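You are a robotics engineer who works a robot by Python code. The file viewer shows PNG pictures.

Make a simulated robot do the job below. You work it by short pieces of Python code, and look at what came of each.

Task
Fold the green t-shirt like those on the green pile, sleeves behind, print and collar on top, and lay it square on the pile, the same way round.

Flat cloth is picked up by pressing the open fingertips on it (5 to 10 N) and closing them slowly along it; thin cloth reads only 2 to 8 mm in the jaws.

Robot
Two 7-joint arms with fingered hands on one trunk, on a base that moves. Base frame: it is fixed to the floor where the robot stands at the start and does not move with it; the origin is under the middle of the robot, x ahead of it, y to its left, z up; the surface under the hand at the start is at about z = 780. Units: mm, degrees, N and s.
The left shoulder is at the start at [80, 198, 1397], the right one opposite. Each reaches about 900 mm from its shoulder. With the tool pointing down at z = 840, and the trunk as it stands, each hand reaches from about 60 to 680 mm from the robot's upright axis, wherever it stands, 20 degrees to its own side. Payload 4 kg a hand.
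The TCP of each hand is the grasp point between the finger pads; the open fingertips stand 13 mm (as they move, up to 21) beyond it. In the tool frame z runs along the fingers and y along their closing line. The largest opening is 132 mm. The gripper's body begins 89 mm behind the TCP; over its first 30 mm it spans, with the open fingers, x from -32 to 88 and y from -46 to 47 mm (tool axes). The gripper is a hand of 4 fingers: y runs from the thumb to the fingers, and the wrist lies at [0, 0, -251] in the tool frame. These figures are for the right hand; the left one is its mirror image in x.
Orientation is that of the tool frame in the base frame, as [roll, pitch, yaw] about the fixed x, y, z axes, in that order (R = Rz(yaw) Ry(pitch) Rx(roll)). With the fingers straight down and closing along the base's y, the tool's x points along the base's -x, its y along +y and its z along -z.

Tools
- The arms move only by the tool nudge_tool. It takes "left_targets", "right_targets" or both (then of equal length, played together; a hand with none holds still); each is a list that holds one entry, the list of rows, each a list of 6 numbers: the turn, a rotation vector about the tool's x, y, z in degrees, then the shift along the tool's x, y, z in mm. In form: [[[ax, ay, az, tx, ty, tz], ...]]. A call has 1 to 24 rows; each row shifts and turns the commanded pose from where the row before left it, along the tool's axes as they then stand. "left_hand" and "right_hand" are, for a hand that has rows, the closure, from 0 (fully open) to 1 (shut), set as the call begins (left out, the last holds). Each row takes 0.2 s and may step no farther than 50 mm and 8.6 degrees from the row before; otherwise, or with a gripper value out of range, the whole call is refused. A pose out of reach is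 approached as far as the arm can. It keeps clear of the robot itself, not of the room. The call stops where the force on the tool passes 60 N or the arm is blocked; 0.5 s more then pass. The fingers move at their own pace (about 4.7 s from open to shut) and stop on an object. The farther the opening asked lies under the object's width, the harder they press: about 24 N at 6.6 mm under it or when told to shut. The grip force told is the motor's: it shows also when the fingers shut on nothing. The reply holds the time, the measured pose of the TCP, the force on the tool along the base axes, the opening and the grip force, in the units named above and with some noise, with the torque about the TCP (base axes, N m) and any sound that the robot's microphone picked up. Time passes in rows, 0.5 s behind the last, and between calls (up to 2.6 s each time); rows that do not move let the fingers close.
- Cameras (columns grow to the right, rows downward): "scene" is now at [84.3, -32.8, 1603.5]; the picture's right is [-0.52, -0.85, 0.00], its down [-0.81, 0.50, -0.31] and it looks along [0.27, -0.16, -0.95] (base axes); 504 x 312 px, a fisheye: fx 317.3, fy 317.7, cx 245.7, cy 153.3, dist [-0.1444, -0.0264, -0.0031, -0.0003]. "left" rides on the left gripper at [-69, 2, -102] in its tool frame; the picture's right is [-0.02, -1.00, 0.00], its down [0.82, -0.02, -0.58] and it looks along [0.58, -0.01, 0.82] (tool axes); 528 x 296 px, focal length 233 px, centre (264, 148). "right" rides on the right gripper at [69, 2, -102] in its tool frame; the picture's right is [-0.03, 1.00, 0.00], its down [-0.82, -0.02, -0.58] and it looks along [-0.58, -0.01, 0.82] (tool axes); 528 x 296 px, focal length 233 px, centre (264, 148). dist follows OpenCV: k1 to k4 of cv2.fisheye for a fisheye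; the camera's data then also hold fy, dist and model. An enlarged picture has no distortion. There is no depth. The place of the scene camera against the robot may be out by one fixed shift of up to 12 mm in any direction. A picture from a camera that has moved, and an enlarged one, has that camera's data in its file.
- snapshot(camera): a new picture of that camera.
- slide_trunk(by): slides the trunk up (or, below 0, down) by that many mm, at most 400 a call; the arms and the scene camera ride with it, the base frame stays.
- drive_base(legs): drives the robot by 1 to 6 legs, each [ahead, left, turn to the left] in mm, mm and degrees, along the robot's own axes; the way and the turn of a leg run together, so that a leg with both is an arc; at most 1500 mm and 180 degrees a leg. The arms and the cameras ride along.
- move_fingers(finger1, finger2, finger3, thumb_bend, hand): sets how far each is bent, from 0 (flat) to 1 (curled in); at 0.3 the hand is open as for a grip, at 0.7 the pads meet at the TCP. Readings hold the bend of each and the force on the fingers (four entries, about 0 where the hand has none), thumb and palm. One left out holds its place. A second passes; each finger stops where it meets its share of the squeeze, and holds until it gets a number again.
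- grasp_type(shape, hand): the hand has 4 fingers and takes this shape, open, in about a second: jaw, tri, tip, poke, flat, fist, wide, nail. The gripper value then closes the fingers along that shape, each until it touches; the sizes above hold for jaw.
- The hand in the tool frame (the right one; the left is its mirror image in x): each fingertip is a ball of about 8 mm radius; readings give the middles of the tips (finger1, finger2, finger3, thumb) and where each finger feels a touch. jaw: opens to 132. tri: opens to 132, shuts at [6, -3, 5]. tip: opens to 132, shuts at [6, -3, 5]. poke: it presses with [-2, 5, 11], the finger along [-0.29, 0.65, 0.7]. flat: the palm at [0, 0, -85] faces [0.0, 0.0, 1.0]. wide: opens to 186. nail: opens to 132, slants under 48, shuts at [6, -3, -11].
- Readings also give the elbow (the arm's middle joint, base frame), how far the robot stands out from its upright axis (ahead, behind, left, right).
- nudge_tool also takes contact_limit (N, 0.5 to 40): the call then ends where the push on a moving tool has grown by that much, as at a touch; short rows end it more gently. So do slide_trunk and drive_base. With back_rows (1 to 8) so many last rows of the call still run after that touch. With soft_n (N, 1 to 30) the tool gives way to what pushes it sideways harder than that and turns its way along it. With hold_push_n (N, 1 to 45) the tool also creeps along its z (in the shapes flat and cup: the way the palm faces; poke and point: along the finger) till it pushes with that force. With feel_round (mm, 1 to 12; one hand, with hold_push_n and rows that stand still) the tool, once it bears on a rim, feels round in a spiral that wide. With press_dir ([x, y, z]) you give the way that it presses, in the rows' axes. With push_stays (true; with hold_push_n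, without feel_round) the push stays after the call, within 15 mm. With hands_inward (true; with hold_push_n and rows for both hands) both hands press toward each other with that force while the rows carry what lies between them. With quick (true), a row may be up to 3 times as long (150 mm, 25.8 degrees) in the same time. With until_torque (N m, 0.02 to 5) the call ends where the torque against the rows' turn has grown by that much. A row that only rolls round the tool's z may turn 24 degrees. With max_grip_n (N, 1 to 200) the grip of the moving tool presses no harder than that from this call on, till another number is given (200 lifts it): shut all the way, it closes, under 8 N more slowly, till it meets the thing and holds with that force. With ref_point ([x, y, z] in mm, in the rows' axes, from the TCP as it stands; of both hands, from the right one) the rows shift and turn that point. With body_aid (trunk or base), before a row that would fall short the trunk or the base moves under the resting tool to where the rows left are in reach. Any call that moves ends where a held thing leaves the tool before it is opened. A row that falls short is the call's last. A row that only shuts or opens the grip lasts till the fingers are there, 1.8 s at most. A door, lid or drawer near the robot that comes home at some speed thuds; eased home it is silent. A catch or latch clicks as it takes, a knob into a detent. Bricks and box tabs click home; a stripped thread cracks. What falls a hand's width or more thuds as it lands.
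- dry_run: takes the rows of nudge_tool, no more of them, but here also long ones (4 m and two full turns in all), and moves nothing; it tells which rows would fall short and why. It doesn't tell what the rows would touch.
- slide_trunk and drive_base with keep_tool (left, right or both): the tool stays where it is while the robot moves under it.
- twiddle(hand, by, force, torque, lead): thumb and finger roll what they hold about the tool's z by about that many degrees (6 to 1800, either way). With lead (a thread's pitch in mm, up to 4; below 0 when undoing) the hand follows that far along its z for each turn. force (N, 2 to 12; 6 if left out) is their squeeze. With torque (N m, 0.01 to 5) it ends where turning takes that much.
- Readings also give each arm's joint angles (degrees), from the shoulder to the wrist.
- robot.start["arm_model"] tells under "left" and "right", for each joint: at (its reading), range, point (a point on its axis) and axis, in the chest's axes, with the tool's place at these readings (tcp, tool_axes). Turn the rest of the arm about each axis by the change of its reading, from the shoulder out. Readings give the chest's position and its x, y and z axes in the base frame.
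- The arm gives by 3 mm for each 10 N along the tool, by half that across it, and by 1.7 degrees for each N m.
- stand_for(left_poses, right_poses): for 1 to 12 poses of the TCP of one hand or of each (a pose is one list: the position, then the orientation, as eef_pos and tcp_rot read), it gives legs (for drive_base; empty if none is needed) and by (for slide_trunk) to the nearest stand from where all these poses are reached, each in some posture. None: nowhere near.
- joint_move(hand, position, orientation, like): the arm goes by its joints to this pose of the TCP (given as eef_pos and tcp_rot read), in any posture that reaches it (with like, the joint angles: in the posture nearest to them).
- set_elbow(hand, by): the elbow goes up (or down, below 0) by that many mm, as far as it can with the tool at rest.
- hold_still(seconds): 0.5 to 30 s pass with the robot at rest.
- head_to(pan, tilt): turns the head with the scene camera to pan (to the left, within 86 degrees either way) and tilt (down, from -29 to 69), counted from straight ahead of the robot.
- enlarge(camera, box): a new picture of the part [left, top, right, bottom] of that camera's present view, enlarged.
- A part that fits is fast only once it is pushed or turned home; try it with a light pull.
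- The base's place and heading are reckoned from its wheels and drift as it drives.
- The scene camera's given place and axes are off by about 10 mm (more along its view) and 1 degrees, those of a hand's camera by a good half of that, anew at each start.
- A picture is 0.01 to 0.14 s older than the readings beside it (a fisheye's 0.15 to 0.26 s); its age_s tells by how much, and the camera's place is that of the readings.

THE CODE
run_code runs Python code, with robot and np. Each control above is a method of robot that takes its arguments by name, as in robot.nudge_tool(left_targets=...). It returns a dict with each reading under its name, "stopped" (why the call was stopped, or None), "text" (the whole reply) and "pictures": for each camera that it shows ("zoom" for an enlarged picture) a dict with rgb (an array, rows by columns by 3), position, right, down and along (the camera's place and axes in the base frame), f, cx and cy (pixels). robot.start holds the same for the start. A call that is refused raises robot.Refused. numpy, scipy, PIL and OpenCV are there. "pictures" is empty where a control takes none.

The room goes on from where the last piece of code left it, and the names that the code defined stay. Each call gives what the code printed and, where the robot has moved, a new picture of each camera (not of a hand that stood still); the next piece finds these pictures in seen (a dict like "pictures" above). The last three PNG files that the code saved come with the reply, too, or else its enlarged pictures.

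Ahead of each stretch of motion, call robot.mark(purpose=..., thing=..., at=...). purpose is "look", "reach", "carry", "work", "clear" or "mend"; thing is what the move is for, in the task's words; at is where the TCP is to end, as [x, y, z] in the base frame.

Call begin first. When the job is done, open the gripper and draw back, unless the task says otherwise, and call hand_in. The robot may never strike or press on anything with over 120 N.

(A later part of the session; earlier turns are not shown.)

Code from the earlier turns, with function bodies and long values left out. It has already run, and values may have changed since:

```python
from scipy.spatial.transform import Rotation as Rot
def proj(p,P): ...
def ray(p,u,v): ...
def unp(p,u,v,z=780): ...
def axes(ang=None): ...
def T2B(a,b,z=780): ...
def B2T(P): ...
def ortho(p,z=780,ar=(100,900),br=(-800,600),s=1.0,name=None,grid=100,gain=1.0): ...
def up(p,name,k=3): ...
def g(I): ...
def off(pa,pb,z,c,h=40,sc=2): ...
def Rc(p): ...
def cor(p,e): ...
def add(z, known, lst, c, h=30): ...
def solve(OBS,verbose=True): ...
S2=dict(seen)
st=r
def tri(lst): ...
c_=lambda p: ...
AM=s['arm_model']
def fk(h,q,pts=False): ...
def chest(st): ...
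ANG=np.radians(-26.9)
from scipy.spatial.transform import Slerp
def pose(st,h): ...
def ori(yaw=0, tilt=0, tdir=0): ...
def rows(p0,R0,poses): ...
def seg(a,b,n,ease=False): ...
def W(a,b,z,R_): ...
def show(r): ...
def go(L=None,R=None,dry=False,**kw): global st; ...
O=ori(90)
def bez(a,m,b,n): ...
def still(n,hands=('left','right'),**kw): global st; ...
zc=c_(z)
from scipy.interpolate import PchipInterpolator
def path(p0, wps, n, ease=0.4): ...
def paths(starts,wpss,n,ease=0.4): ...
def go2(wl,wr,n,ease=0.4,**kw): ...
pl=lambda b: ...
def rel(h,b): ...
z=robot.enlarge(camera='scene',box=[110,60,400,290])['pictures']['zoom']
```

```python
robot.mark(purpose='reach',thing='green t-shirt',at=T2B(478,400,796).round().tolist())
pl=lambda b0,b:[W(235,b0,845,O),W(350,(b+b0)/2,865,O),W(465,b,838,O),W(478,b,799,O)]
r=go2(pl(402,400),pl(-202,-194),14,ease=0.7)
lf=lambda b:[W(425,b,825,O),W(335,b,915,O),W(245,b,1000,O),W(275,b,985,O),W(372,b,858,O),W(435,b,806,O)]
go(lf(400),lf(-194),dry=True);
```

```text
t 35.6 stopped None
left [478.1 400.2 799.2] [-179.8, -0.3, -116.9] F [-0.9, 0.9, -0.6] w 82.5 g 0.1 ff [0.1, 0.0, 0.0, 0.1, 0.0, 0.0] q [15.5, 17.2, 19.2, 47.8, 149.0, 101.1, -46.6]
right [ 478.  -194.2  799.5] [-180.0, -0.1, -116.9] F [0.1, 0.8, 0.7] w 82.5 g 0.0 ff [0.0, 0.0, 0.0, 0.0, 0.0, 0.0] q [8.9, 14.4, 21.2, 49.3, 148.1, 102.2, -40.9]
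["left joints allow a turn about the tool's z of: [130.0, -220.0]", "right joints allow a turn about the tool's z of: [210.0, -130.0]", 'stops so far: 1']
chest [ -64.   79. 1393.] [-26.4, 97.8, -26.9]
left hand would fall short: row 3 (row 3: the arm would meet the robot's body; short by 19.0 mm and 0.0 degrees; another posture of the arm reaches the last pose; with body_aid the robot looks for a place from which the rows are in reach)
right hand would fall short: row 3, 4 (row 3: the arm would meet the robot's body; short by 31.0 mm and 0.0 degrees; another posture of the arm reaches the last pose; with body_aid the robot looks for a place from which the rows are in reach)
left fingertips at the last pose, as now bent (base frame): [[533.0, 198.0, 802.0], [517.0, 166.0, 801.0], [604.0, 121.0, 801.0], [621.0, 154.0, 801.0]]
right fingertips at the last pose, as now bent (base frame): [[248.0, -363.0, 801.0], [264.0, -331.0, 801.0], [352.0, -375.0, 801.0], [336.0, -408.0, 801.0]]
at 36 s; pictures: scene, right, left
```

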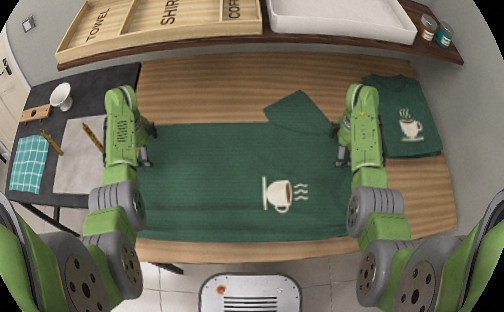

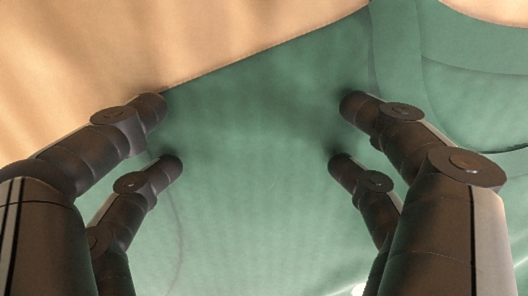

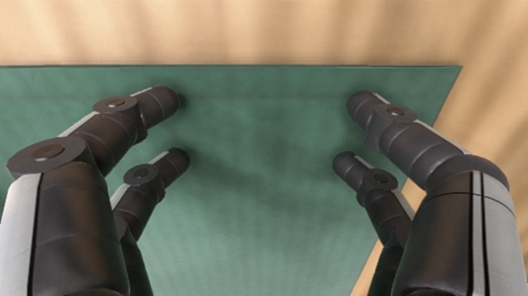

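```python
Ot=ori(90,16,180);Oh=ori(90,8,180)
lf=lambda b:[W(425,b,825,O),W(335,b,915,Oh),W(242,b,1000,Ot),W(275,b,985,Ot),W(372,b,858,Ot),W(435,b,806,Oh)]
d=go(lf(400),lf(-194),dry=True)
robot.mark(purpose='work',thing='green t-shirt',at=T2B(478,400,795).round().tolist())
r=still(6,hold_push_n=8)
if min(r['left_ft_force'][2],r['right_ft_force'][2])>5:
    r=still(6,hold_push_n=8,left_hand=1,right_hand=1)
    print(r['left_fingertips'],r['right_fingertips'])
```

```text
left hand would fall short: row 3 (row 3: the arm would meet the robot's body; short by 42.0 mm and 3.0 degrees; another posture of the arm reaches the last pose; with body_aid the robot looks for a place from which the rows are in reach)
right hand would fall short: row 3, 4 (row 3: the arm would meet the robot's body; short by 62.0 mm and 4.0 degrees; another posture of the arm reaches the last pose; with body_aid the robot looks for a place from which the rows are in reach)
left fingertips at the last pose, as now bent (base frame): [[533.0, 198.0, 808.0], [517.0, 166.0, 808.0], [603.0, 122.0, 795.0], [620.0, 155.0, 795.0]]
right fingertips at the last pose, as now bent (base frame): [[248.0, -363.0, 807.0], [264.0, -331.0, 808.0], [351.0, -375.0, 794.0], [335.0, -407.0, 794.0]]
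t 37.3 stopped None
left [479.4 400.  795.5] [-179.9, -0.2, -116.9] F [-3.1, -0.7, 9.9] w 82.8 g 0.1 ff [0.1, 0.0, 0.0, 0.0, 0.0, 0.1] q [15.3, 19.0, 17.7, 46.1, 149.7, 99.4, -45.7]
right [ 478.4 -193.9  795.4] [-180.0, 0.1, -116.9] F [-0.6, 1.5, 9.2] w 83.4 g 0.1 ff [0.1, 0.0, 0.0, 0.0, 0.1, 0.1] q [8.8, 15.8, 19.9, 48.0, 148.9, 100.8, -40.3]
["left joints allow a turn about the tool's z of: [130.0, -210.0]", "right joints allow a turn about the tool's z of: [210.0, -130.0]", 'stops so far: 1']
chest [ -67.   78. 1393.] [-26.4, 97.8, -26.9]
t 43.5 stopped None
left [479.9 400.2 794.3] [-179.6, -0.1, -116.9] F [-1.8, 1.2, 8.1] w 3.9 g 23.7 ff [0.0, 0.0, 0.1, 0.0, 0.0, 0.0] q [15.3, 18.7, 17.7, 46.4, 149.8, 99.0, -45.5]
right [ 478.8 -193.8  795. ] [-179.9, 0.0, -116.8] F [0.5, 1.1, 7.4] w 0.0 g 23.8 ff [0.0, 0.0, 0.0, 0.0, 0.0, 0.0] q [8.8, 15.7, 19.9, 48.2, 148.9, 100.6, -40.2]
["left joints allow a turn about the tool's z of: [130.0, -210.0]", "right joints allow a turn about the tool's z of: [210.0, -130.0]", 'stops so far: 1']
chest [ -67.   79. 1393.] [-26.4, 97.8, -26.9]
[[-17.3, 15.8, 3.6], [18.3, 14.8, 3.7], [17.6, -2.7, 4.3], [-17.5, -2.9, 3.9]] [[17.4, 19.4, 5.3], [-17.5, 15.0, 5.4], [-17.1, -3.4, 4.2], [17.6, 0.2, 5.4]]
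at 44 s; pictures: scene, right, left
```

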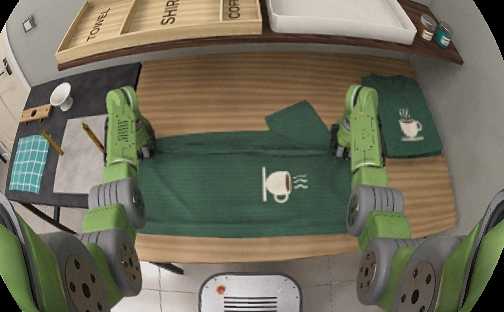

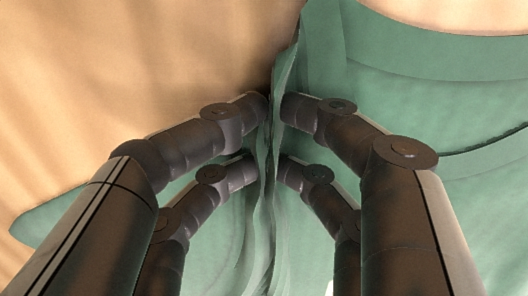

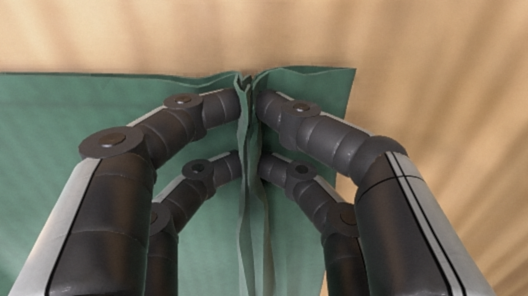

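```python
def dry(L,R):
    a={}
    if L: a['left_targets']=[rows(*pose(st,'left'),L)]
    if R: a['right_targets']=[rows(*pose(st,'right'),R)]
    t=robot.dry_run(**a)['text']; return '\n'.join(l for l in t.split('\n') if 'fingertips at' not in l)
for tl,a0,z0 in [(0,270,995),(0,290,995),(10,245,998),(20,245,998),(30,245,998)]:
    Ot=ori(90,tl,0);Oh=ori(90,tl/2,0)
    lf=lambda b:[W(425,b,825,O),W(335,b,915,Oh),W(a0,b,z0,Ot),W(a0+30,b,z0-15,Ot),W(372,b,858,Oh),W(435,b,806,O)]
    print(tl,a0,z0,dry(lf(400),lf(-194)))
up(robot.enlarge(camera='left',box=[180,40,380,170])['pictures']['zoom'],'a.png',2)
up(robot.enlarge(camera='right',box=[170,20,370,170])['pictures']['zoom'],'b.png',2)
z=robot.enlarge(camera='scene',box=[110,60,400,290])['pictures']['zoom']
ortho(c_(z),z=785,ar=(100,800),br=(-400,500),s=1.4,name='c.png',grid=50);
```

```text
0 270 995 right hand would fall short: row 3 (row 3: the arm would meet the robot's body; short by 10.0 mm and 0.0 degrees; another posture of the arm reaches the last pose; with body_aid the robot looks for a place from which the rows are in reach)
0 290 995 every row is in reach
10 245 998 every row is in reach
20 245 998 every row is in reach
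30 245 998 right hand would fall short: row 3, 4 (row 3: the arm would meet the robot's body; short by 41.0 mm and 5.0 degrees; another posture of the arm reaches the last pose; with body_aid the robot looks for a place from which the rows are in reach)
at 44 s; pictures: scene, a.png, b.png, c.png
```

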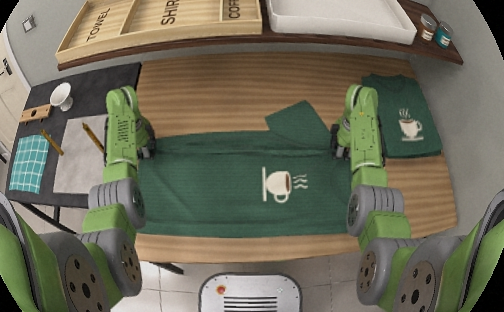

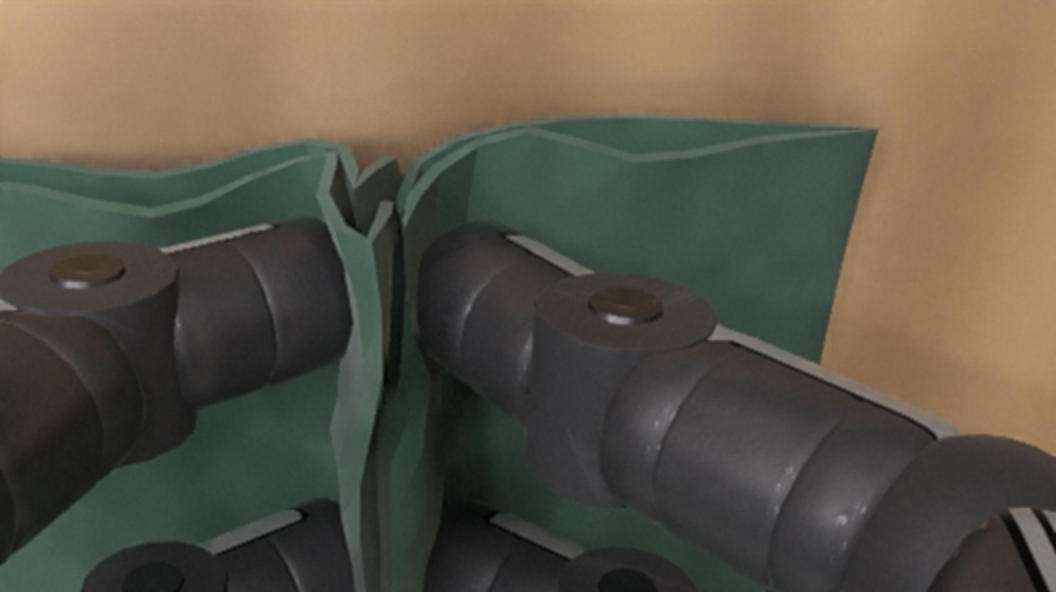

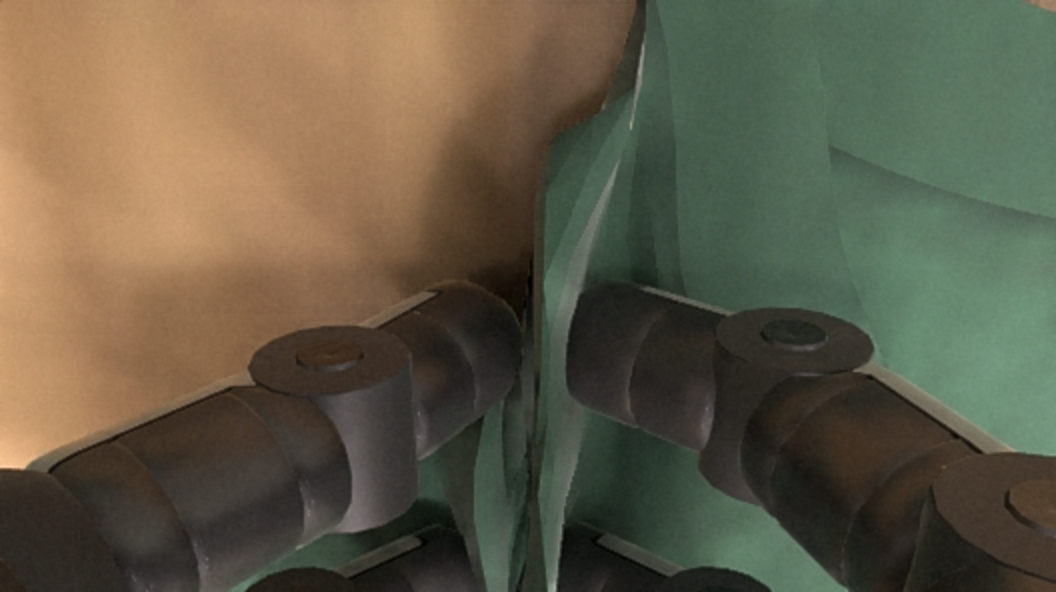

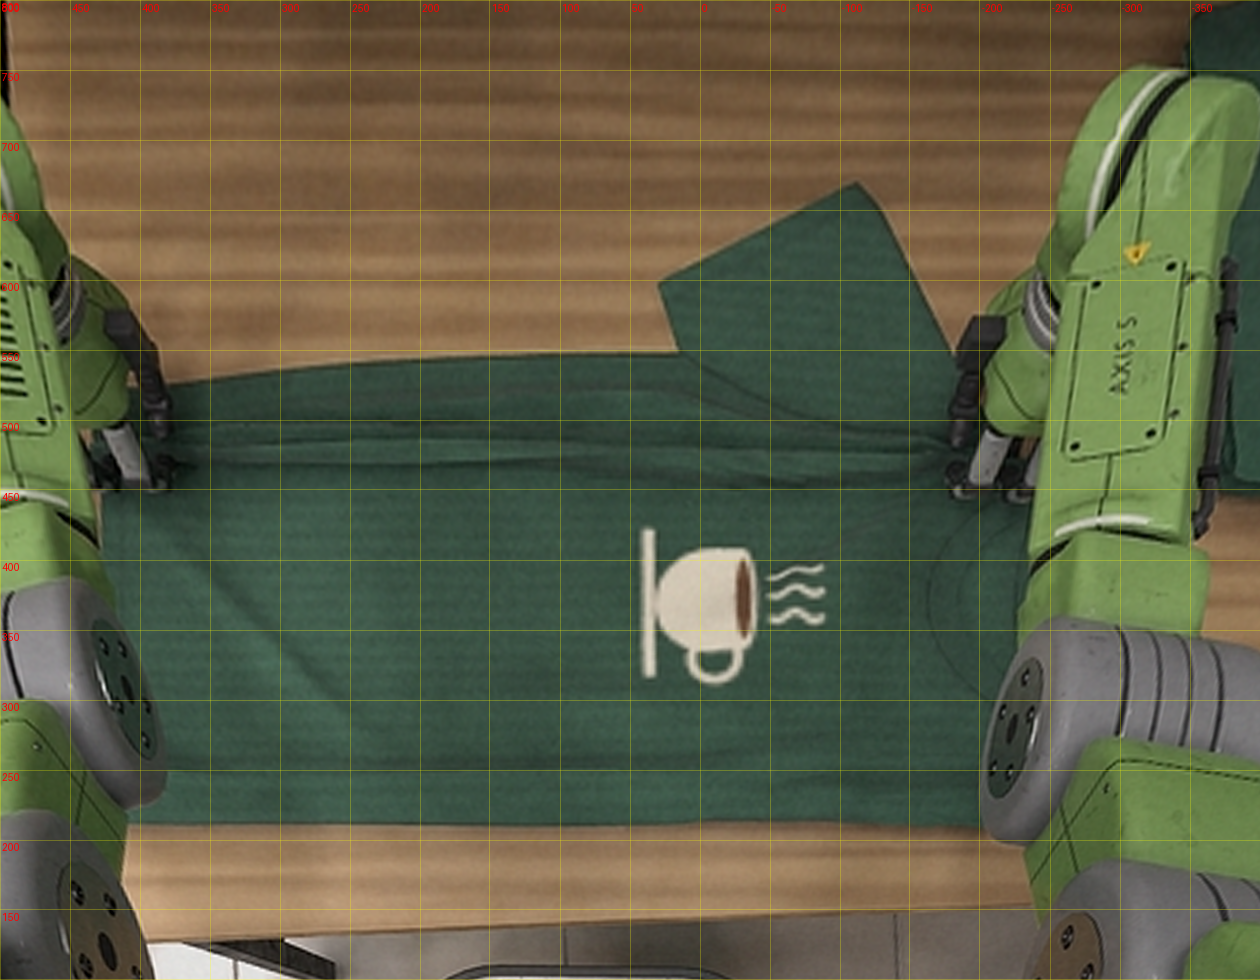

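```python
Ot=ori(90,14,0);Oh=ori(90,7,0)
robot.mark(purpose='work',thing='green t-shirt',at=T2B(248,401,1000).round().tolist())
lf=lambda b:[W(440,b,826,O),W(345,b,918,Oh),W(248,b,1000,Ot)]
r=go2(lf(401.5),lf(-195.5),16)
z=robot.enlarge(camera='scene',box=[90,110,420,310])['pictures']['zoom']; up(z,'a.png',2)
```

```text
t 47.9 stopped stopped in row 14 (right hand): the arm was blocked (upper arm on the robot's body); the commanded pose is now the measured one
left [289.4 401.  960.7] [-169.1, 0.2, -116.9] F [-3.0, -1.1, -3.0] w 3.3 g 23.6 ff [0.0, 0.0, 0.0, 0.0, 0.0, 0.1] q [28.8, -39.6, 54.0, 101.4, 135.1, 134.6, -76.8]
right [ 291.  -194.8  963.3] [-168.8, -0.1, -116.9] F [0.7, 1.1, -1.6] w 0.0 g 24.4 ff [0.1, 0.0, 0.0, 0.0, 0.0, 0.0] q [17.8, -43.4, 54.4, 104.7, 134.7, 132.6, -65.5]
["left joints allow a turn about the tool's z of: [20.0, -270.0]", "right joints allow a turn about the tool's z of: [250.0, 0.0]", 'the right upper arm leant on something, up to 64 N', 'hardest press of base, trunk or arm so far: 64 N', 'stops so far: 2', "stopped in row 14 (right hand): the arm was blocked (upper arm on the robot's body); the commanded pose is now the measured one"]
chest [ -67.   79. 1390.] [-26.4, 97.8, -26.9]
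at 49 s; hardest press of base, trunk or arm so far: 64 N; pictures: scene, right, left, a.png
```

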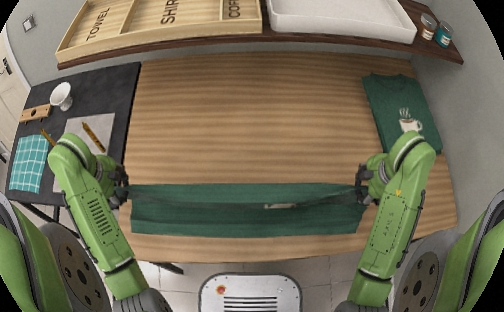

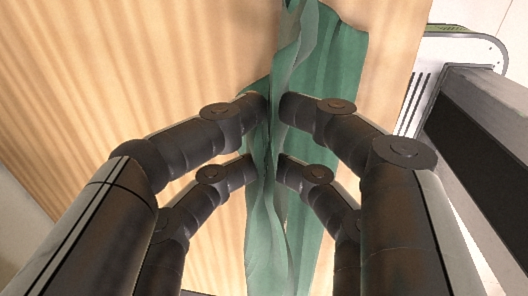

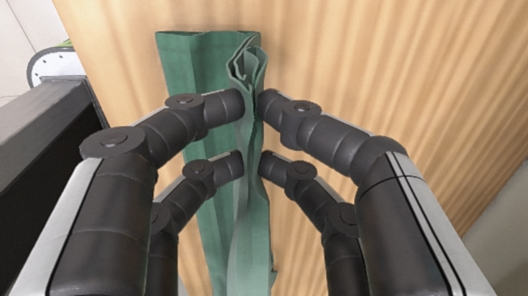

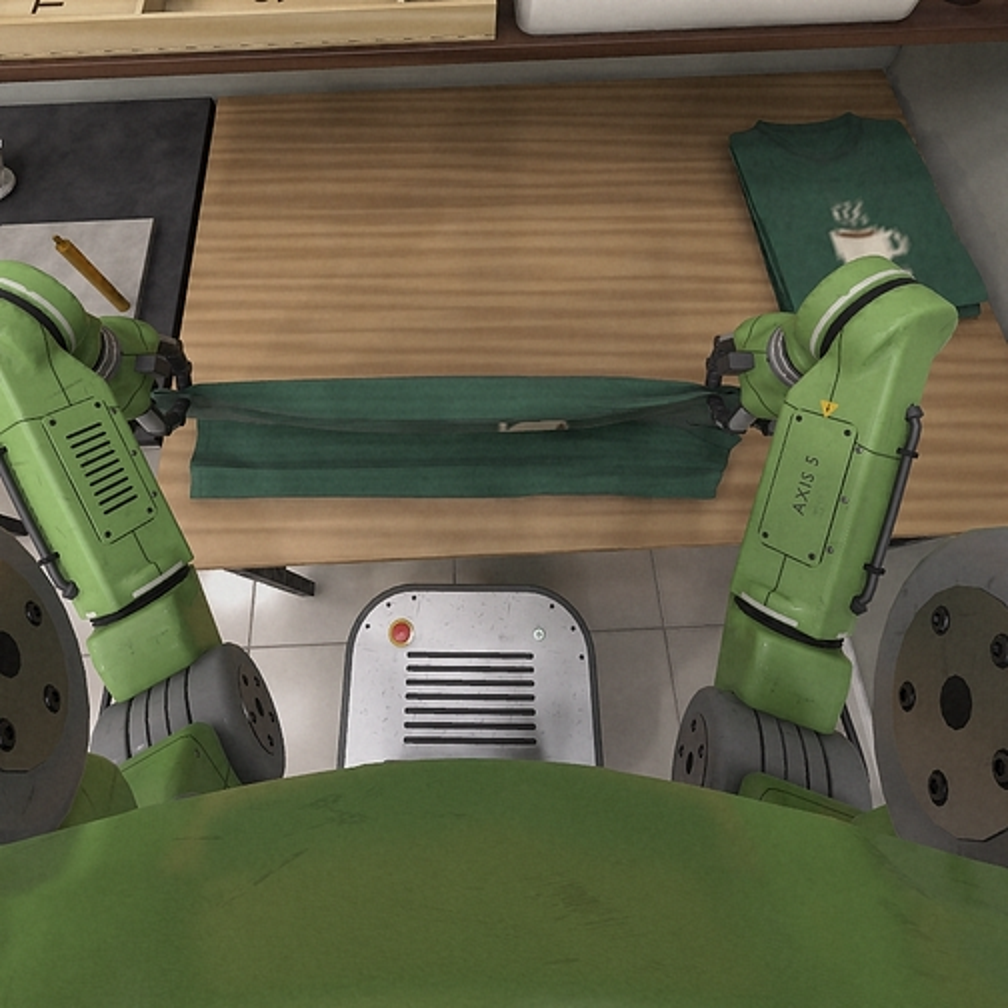

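```python
up(robot.enlarge(camera='left',box=[140,10,330,130])['pictures']['zoom'],'a.png',2)
up(robot.enlarge(camera='left',box=[150,150,370,296])['pictures']['zoom'],'c.png',2)
up(robot.enlarge(camera='right',box=[200,0,400,170])['pictures']['zoom'],'b.png',2)
```

```text
at 49 s; hardest press of base, trunk or arm so far: 64 N; pictures: a.png, c.png, b.png
```

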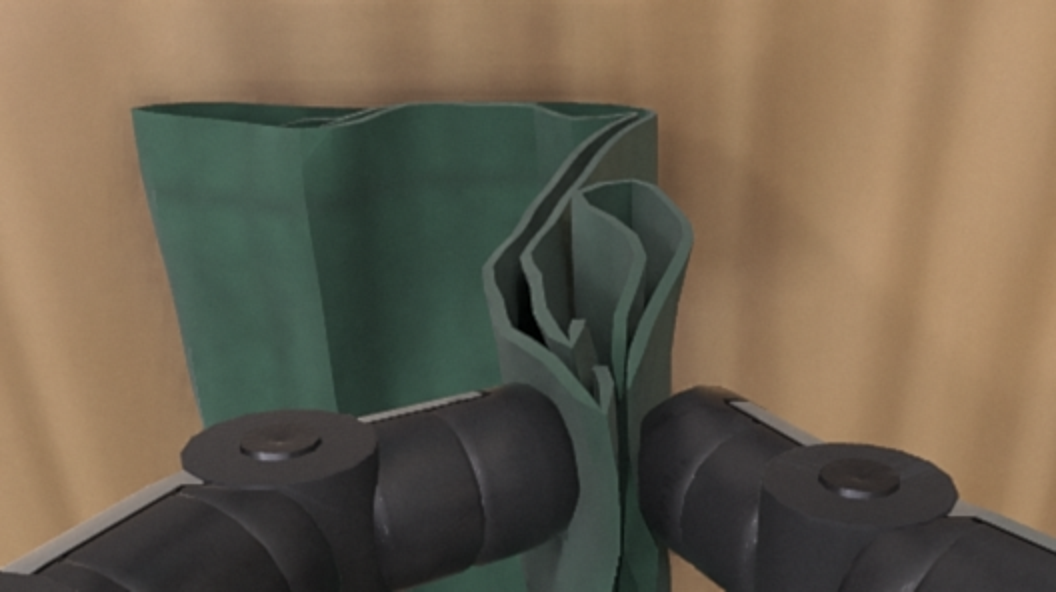

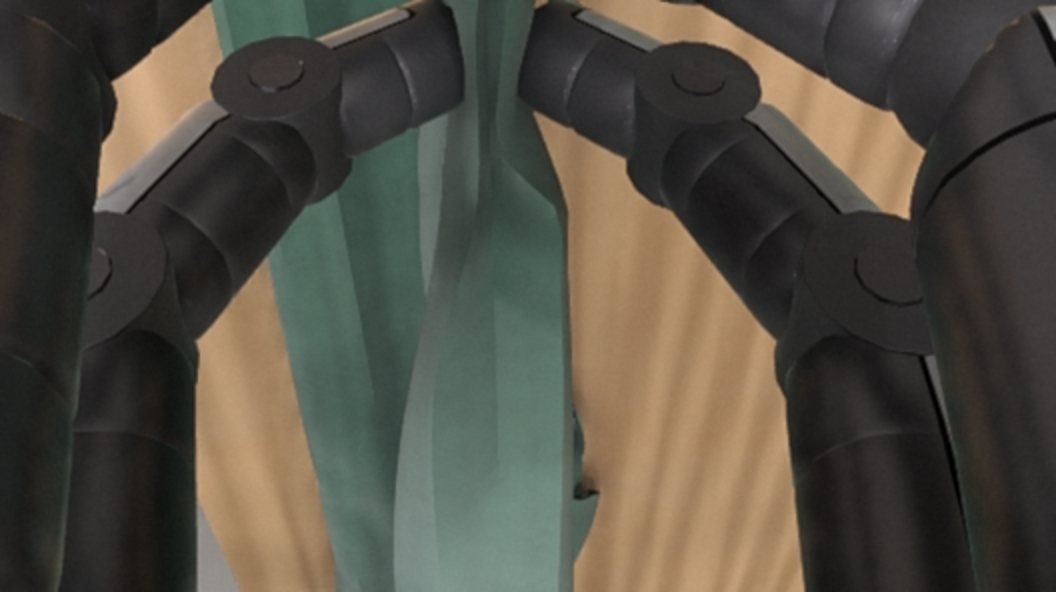

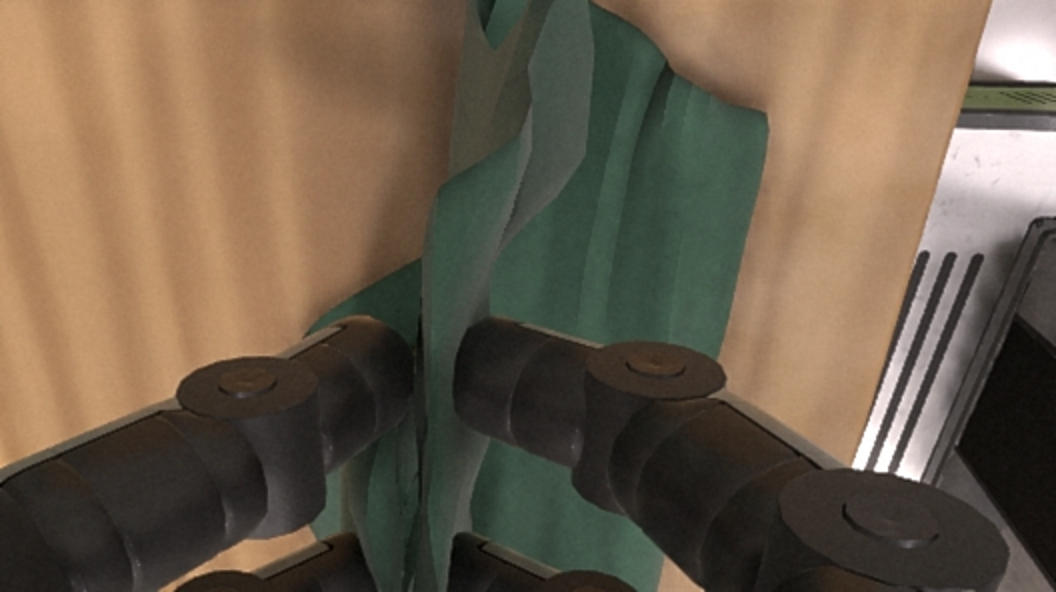

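```python
robot.mark(purpose='work',thing='green t-shirt',at=T2B(440,401,805).round().tolist())
lf=lambda b:[W(312,b,945,ori(90,8,0)),W(380,b,856,O),W(412,b,822,O),W(440,b,805,O)]
r=go2(lf(401.5),lf(-195.5),16)
z=robot.enlarge(camera='scene',box=[110,60,400,290])['pictures']['zoom']
ortho(c_(z),z=788,ar=(100,700),br=(-400,500),s=1.4,name='c.png',grid=50);
```

```text
t 52.2 stopped None
left [441.3 401.  805.1] [179.9, -0.1, -116.9] F [-2.2, 2.3, -2.0] w 3.3 g 23.8 ff [0.1, 0.1, 0.1, 0.1, 0.1, 0.0] q [16.7, 7.1, 24.7, 56.1, 146.3, 106.6, -50.3]
right [ 440.7 -195.1  805. ] [-180.0, 0.0, -117.1] F [-0.3, 1.1, 1.2] w 0.0 g 23.6 ff [0.1, 0.0, 0.0, 0.0, 0.0, 0.1] q [9.8, 3.8, 27.4, 57.3, 146.0, 107.0, -44.0]
["left joints allow a turn about the tool's z of: [120.0, -220.0]", "right joints allow a turn about the tool's z of: [210.0, -130.0]", 'the right upper arm leant on something, up to 54 N', 'hardest press of base, trunk or arm so far: 64 N', 'stops so far: 2']
chest [ -64.   79. 1395.] [-26.4, 97.8, -26.9]
at 53 s; hardest press of base, trunk or arm so far: 64 N; pictures: scene, right, left, c.png
```

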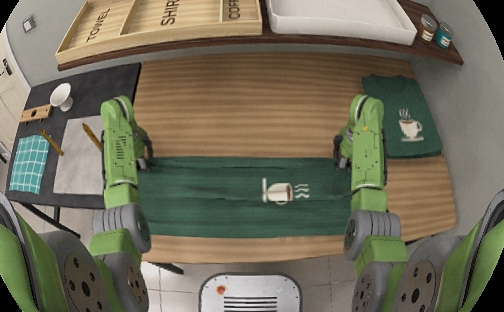

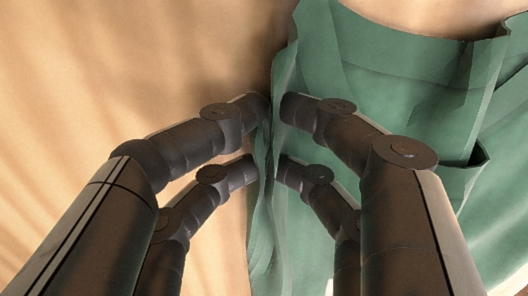

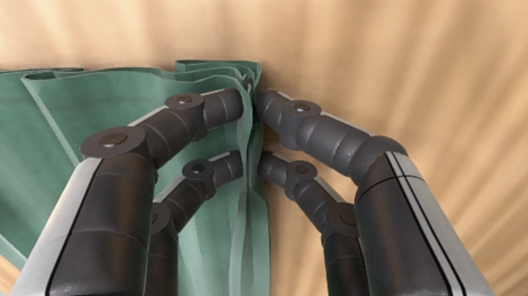

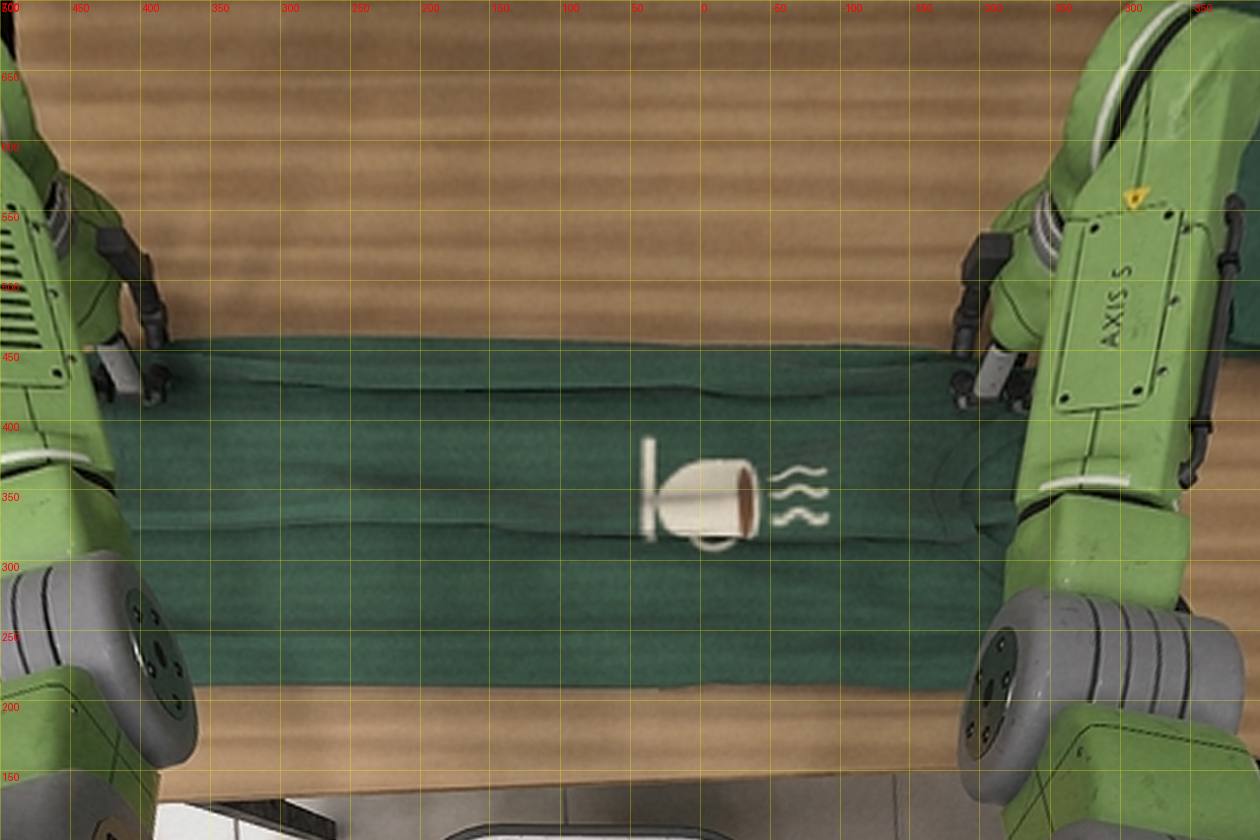

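```python
robot.mark(purpose='work',thing='green t-shirt',at=T2B(470,401,806).round().tolist())
lf=lambda b:[W(455,b,809,O),W(470,b,806,O)]
r=go2(lf(401.5),lf(-195.5),6)
z=robot.enlarge(camera='scene',box=[110,60,400,290])['pictures']['zoom']
ortho(c_(z),z=788,ar=(100,700),br=(-400,500),s=1.4,name='c.png',grid=50);
```

```text
t 54.6 stopped None
left [468.9 401.5 805.6] [180.0, -0.1, -116.9] F [-1.7, 0.3, -2.7] w 3.3 g 24.0 ff [0.0, 0.0, 0.1, 0.0, 0.0, 0.0] q [15.8, 14.3, 21.2, 50.3, 147.7, 103.5, -47.9]
right [ 469.8 -196.   806.2] [-179.9, -0.1, -116.7] F [-0.9, 2.1, 0.8] w 0.0 g 24.7 ff [0.0, 0.0, 0.0, 0.0, 0.0, 0.0] q [9.3, 11.4, 23.8, 51.2, 147.3, 104.2, -42.4]
["left joints allow a turn about the tool's z of: [130.0, -220.0]", "right joints allow a turn about the tool's z of: [210.0, -130.0]", 'hardest press of base, trunk or arm so far: 64 N', 'stops so far: 2']
chest [ -64.   79. 1395.] [-26.4, 97.8, -26.9]
at 55 s; hardest press of base, trunk or arm so far: 64 N; pictures: scene, right, left, c.png
```

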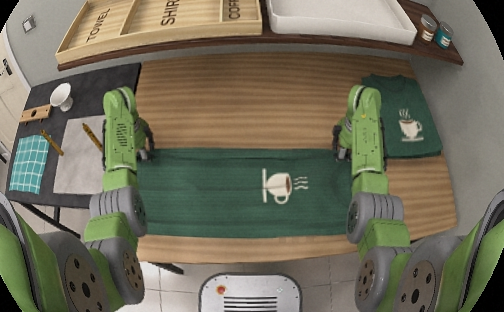

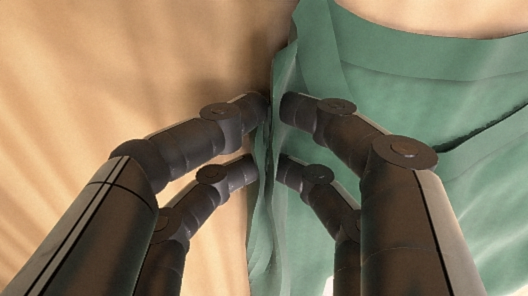

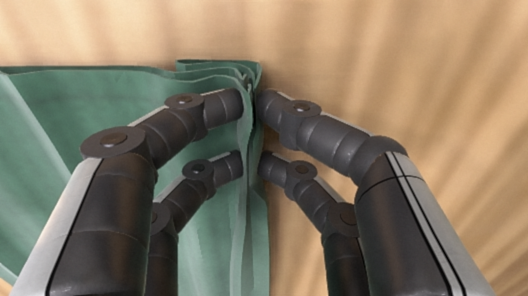

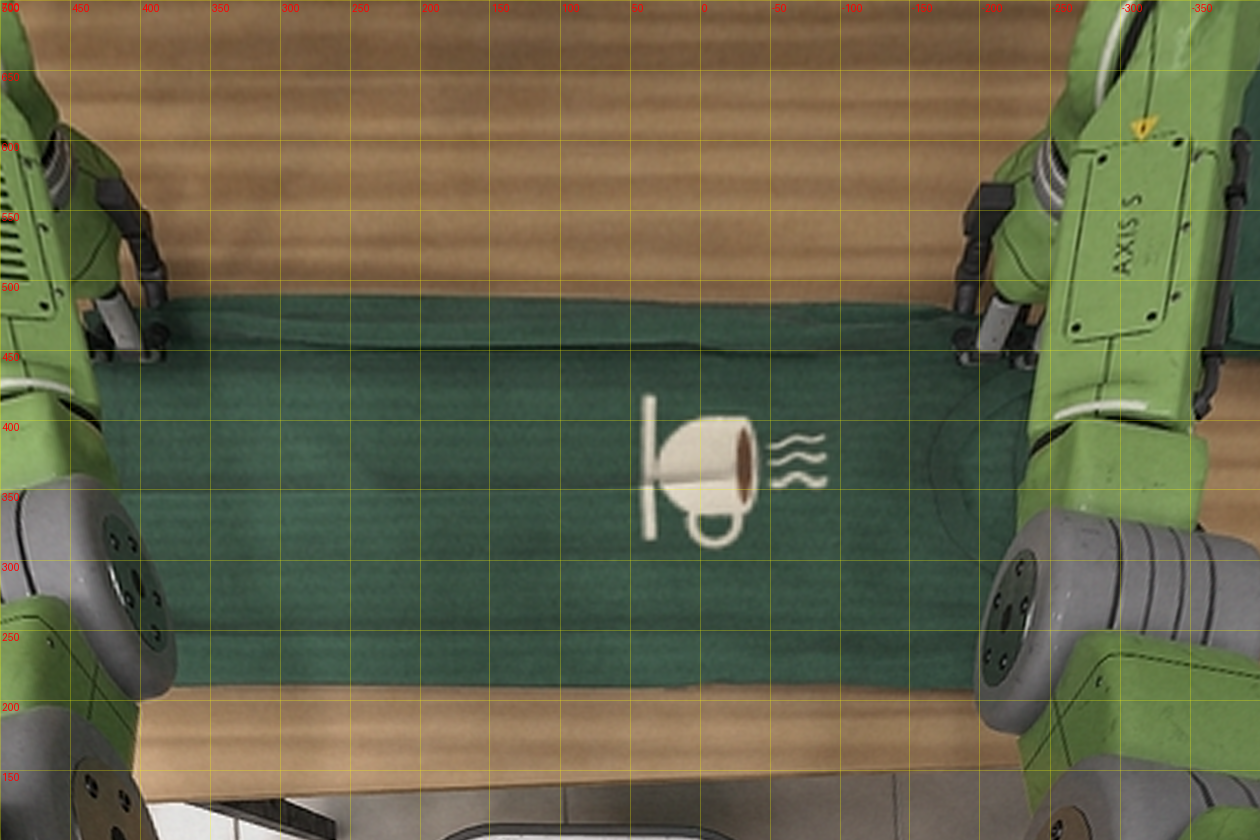

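```python
def ik(h,q,p,R_,it=30):
    m=AM[h]; lo=np.array(m['range'])[:,0]+3; hi=np.array(m['range'])[:,1]-3; q=np.array(q,float)
    def e(q):
        t,Rt=fk(h,q); return np.concatenate([p-t,300*Rot.from_matrix(R_@Rt.T).as_rotvec()])
    for i in range(it):
        e0=e(q)
        if np.linalg.norm(e0)<0.5: break
        J=np.array([(e0-e(q+np.eye(7)[k]*0.1))/0.1 for k in range(7)]).T
        w=np.ones(7)
        for _ in range(3):
            Jw=J*w; dq=w*(Jw.T@np.linalg.solve(Jw@Jw.T+0.05*np.eye(6),e0))
            bad=((q+dq<lo)&(dq<0)&(q<=lo+.01))|((q+dq>hi)&(dq>0)&(q>=hi-.01))
            if not bad.any(): break
            w[bad]=0
        q=np.clip(q+dq*min(1,8/np.abs(dq).max()),lo,hi)
    return q,np.linalg.norm(e(q))
def segd(a0,a1,b0,b1):
    t=np.linspace(0,1,15)[:,None]; A_=a0+(a1-a0)*t;B_=b0+(b1-b0)*t
    return np.linalg.norm(A_[:,None]-B_[None],axis=2).min()
def sim(stand,q,wl,wr,zc=1395,n=6,start=None):
    c=T2B(stand[0],stand[1],zc); Rch=Rot.from_rotvec([0,0,ANG+np.radians(stand[2])]).as_matrix(); q=dict(q)
    for a,b in zip(wl,wr):
        out={};PP={}
        for h,w in(('left',a),('right',b)):
            t,Rt=fk(h,q[h]); tgt=(Rch.T@(w[0]-c),Rot.from_matrix(Rch.T@w[1].as_matrix()))
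            for p,R_ in seg((t,Rot.from_matrix(Rt)),tgt,n): q[h],er=ik(h,q[h],p,R_.as_matrix())
            t,Rt,P=fk(h,q[h],1); PP[h]=[P[3],P[5],t]; out[h]=(q[h].round().astype(int).tolist(),round(er),B2T(c+Rch@P[5]).round().astype(int).tolist())
        d=min(segd(PP['left'][i],PP['left'][i+1],PP['right'][j],PP['right'][j+1]) for i in(0,1) for j in(0,1))
        print('L',*out['left'],'| R',*out['right'],'| gap',round(d))
    return q
qn=lambda:{h:st[h+'_joint angles'] for h in('left','right')}
S1=(-130,280,-45)
O0=ori(0)
q=sim(S1,qn(),[W(440,120,870,O0),W(473,88,800,O0),W(473,20,960,ori(0,5,-60)),W(473,-50,1115,ori(0,18,-60))],[W(215,115,870,O0),W(243,88,800,O0),W(243,20,960,ori(0,5,-30)),W(243,-50,1115,ori(0,18,-30))])
def rel2(stand,f,l,z,yaw,tilt=0,td=0):
    h=np.radians(stand[2]); return W(stand[0]+f*np.cos(h)-l*np.sin(h),stand[1]+f*np.sin(h)+l*np.cos(h),z,ori(yaw+stand[2],tilt,td+stand[2]))
q=sim(S1,q,[rel2(S1,600,115,1115,90,22)],[rel2(S1,600,-115,1115,90,22)])
S2_=(-105,-50,0)
print()
q=sim(S2_,q,[W(540,65,1110,ori(90,25)),W(370,65,955,ori(90,15)),W(200,65,810,ori(90,0)),W(470,50,800,O0),W(470,20,1110,ori(0,25))],[W(540,-165,1110,ori(90,25)),W(370,-165,955,ori(90,15)),W(200,-165,810,ori(90,0)),W(470,-150,800,O0),W(470,-120,1110,ori(0,25))])
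```

```text
L [12, 2, 38, 57, 139, 119, -97] 0 [440, 120, 1121] | R [-49, 2, 28, 70, 136, 125, 50] 0 [215, 115, 1121] | gap 128
L [11, 21, 18, 41, 150, 98, -85] 0 [473, 88, 1051] | R [-45, 14, 15, 58, 147, 105, 57] 0 [243, 88, 1051] | gap 139
L [6, 18, 38, 49, 138, 124, -94] 0 [462, 39, 1210] | R [-38, 2, 40, 71, 125, 138, 30] 0 [224, 31, 1210] | gap 157
L [2, 22, 49, 53, 135, 134, -94] 0 [434, 17, 1354] | R [-31, -4, 65, 72, 110, 153, 9] 0 [176, -11, 1354] | gap 192
L [-11, 7, 52, 73, 120, 142, -47] 0 [309, 4, 1348] | R [-11, 1, 65, 61, 126, 134, -40] 0 [146, -159, 1348] | gap 230

L [-10, 16, 42, 70, 128, 131, -39] 0 [434, 65, 1338] | R [-10, 10, 56, 58, 132, 124, -35] 0 [434, -165, 1338] | gap 230
L [-14, -16, 39, 93, 131, 127, -33] 0 [305, 65, 1198] | R [-14, -25, 55, 82, 135, 120, -28] 0 [305, -165, 1198] | gap 230
L [-20, -31, 25, 98, 142, 114, -18] 0 [200, 65, 1061] | R [-20, -39, 42, 87, 145, 109, -15] 0 [200, -165, 1061] | gap 230
L [-11, 27, 13, 39, 151, 95, -108] 0 [470, 50, 1051] | R [-11, 27, 13, 39, 151, 96, 72] 0 [470, -150, 1052] | gap 200
L [-18, -1, 58, 74, 121, 136, -127] 0 [364, 20, 1338] | R [-18, -1, 58, 74, 121, 136, 53] 0 [364, -120, 1338] | gap 140
at 55 s; hardest press of base, trunk or arm so far: 64 N; pictures: none, as the robot has not moved
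```

```python
print('back wall',[B2T(unp(S2['left'],u,v,0)).round() for u,v in [(150,246),(340,243)]])
robot.mark(purpose='clear',thing='green t-shirt',at=T2B(470,401,880).round().tolist())
def rel(h,b):
    a=pose(st,h); m=W(492,b,810,O)
    return seg(a,m,11)+[W(492,b,822,O),W(488,b,845,O),W(480,b,868,O),W(470,b,880,O)]
r=go(rel('left',401.5),rel('right',-195.5),left_hand=0.35,right_hand=0.35)
z=robot.enlarge(camera='scene',box=[110,60,400,290])['pictures']['zoom']
ortho(c_(z),z=788,ar=(100,700),br=(-400,500),s=1.4,name='c.png',grid=50);
```

```text
back wall [array([-1240.,   969.,     0.]), array([-1165.,  -567.,     0.])]
t 58.3 stopped None
left [470.2 401.1 880.5] [-179.9, 0.0, -116.9] F [-2.2, -0.2, -2.2] w 86.7 g 0.1 ff [0.0, 0.1, 0.1, 0.1, 0.0, 0.0] q [15.7, 8.8, 32.9, 56.1, 138.9, 120.5, -56.7]
right [ 470.  -195.5  879.5] [-179.8, -0.1, -116.8] F [-0.9, 0.4, 0.5] w 86.1 g 0.2 ff [0.0, 0.1, 0.0, 0.1, 0.1, 0.0] q [9.2, 5.8, 35.4, 56.8, 138.6, 120.7, -50.9]
["left joints allow a turn about the tool's z of: [120.0, -230.0]", "right joints allow a turn about the tool's z of: [220.0, -130.0]", 'hardest press of base, trunk or arm so far: 64 N', 'stops so far: 2']
chest [ -65.   79. 1395.] [-26.4, 97.8, -26.9]
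at 58 s; hardest press of base, trunk or arm so far: 64 N; pictures: scene, right, left, c.png
```

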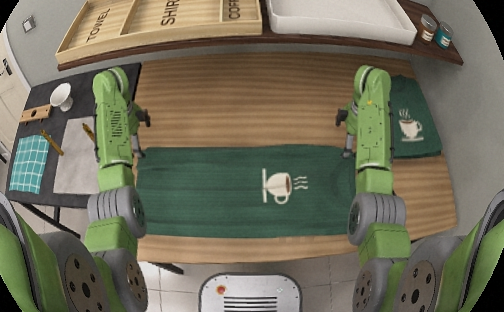

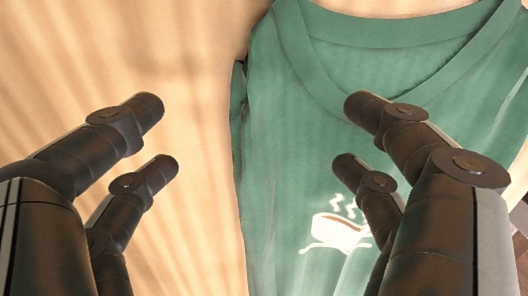

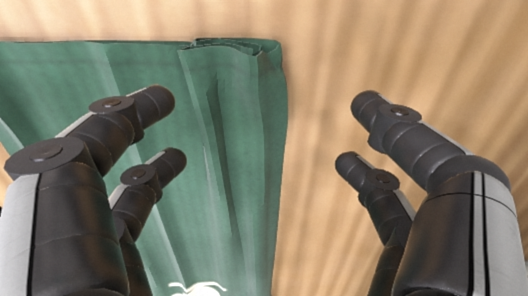

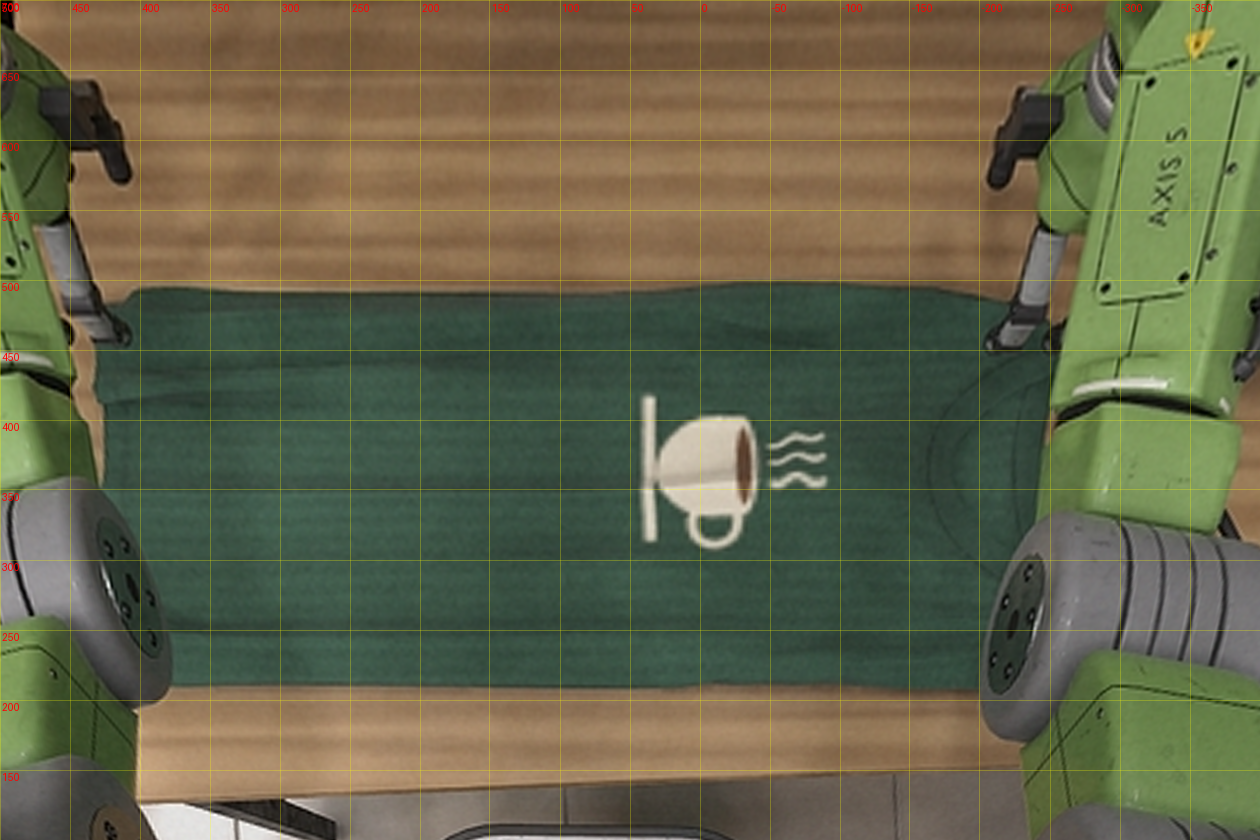

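```python
S3=dict(seen)
up(robot.enlarge(camera='left',box=[120,15,320,130])['pictures']['zoom'],'a.png',2)
up(robot.enlarge(camera='right',box=[200,0,500,290])['pictures']['zoom'],'b.png',2)
up(robot.enlarge(camera='scene',box=[230,130,370,250])['pictures']['zoom'],'c.png',2)
```

```text
at 58 s; hardest press of base, trunk or arm so far: 64 N; pictures: a.png, b.png, c.png
```

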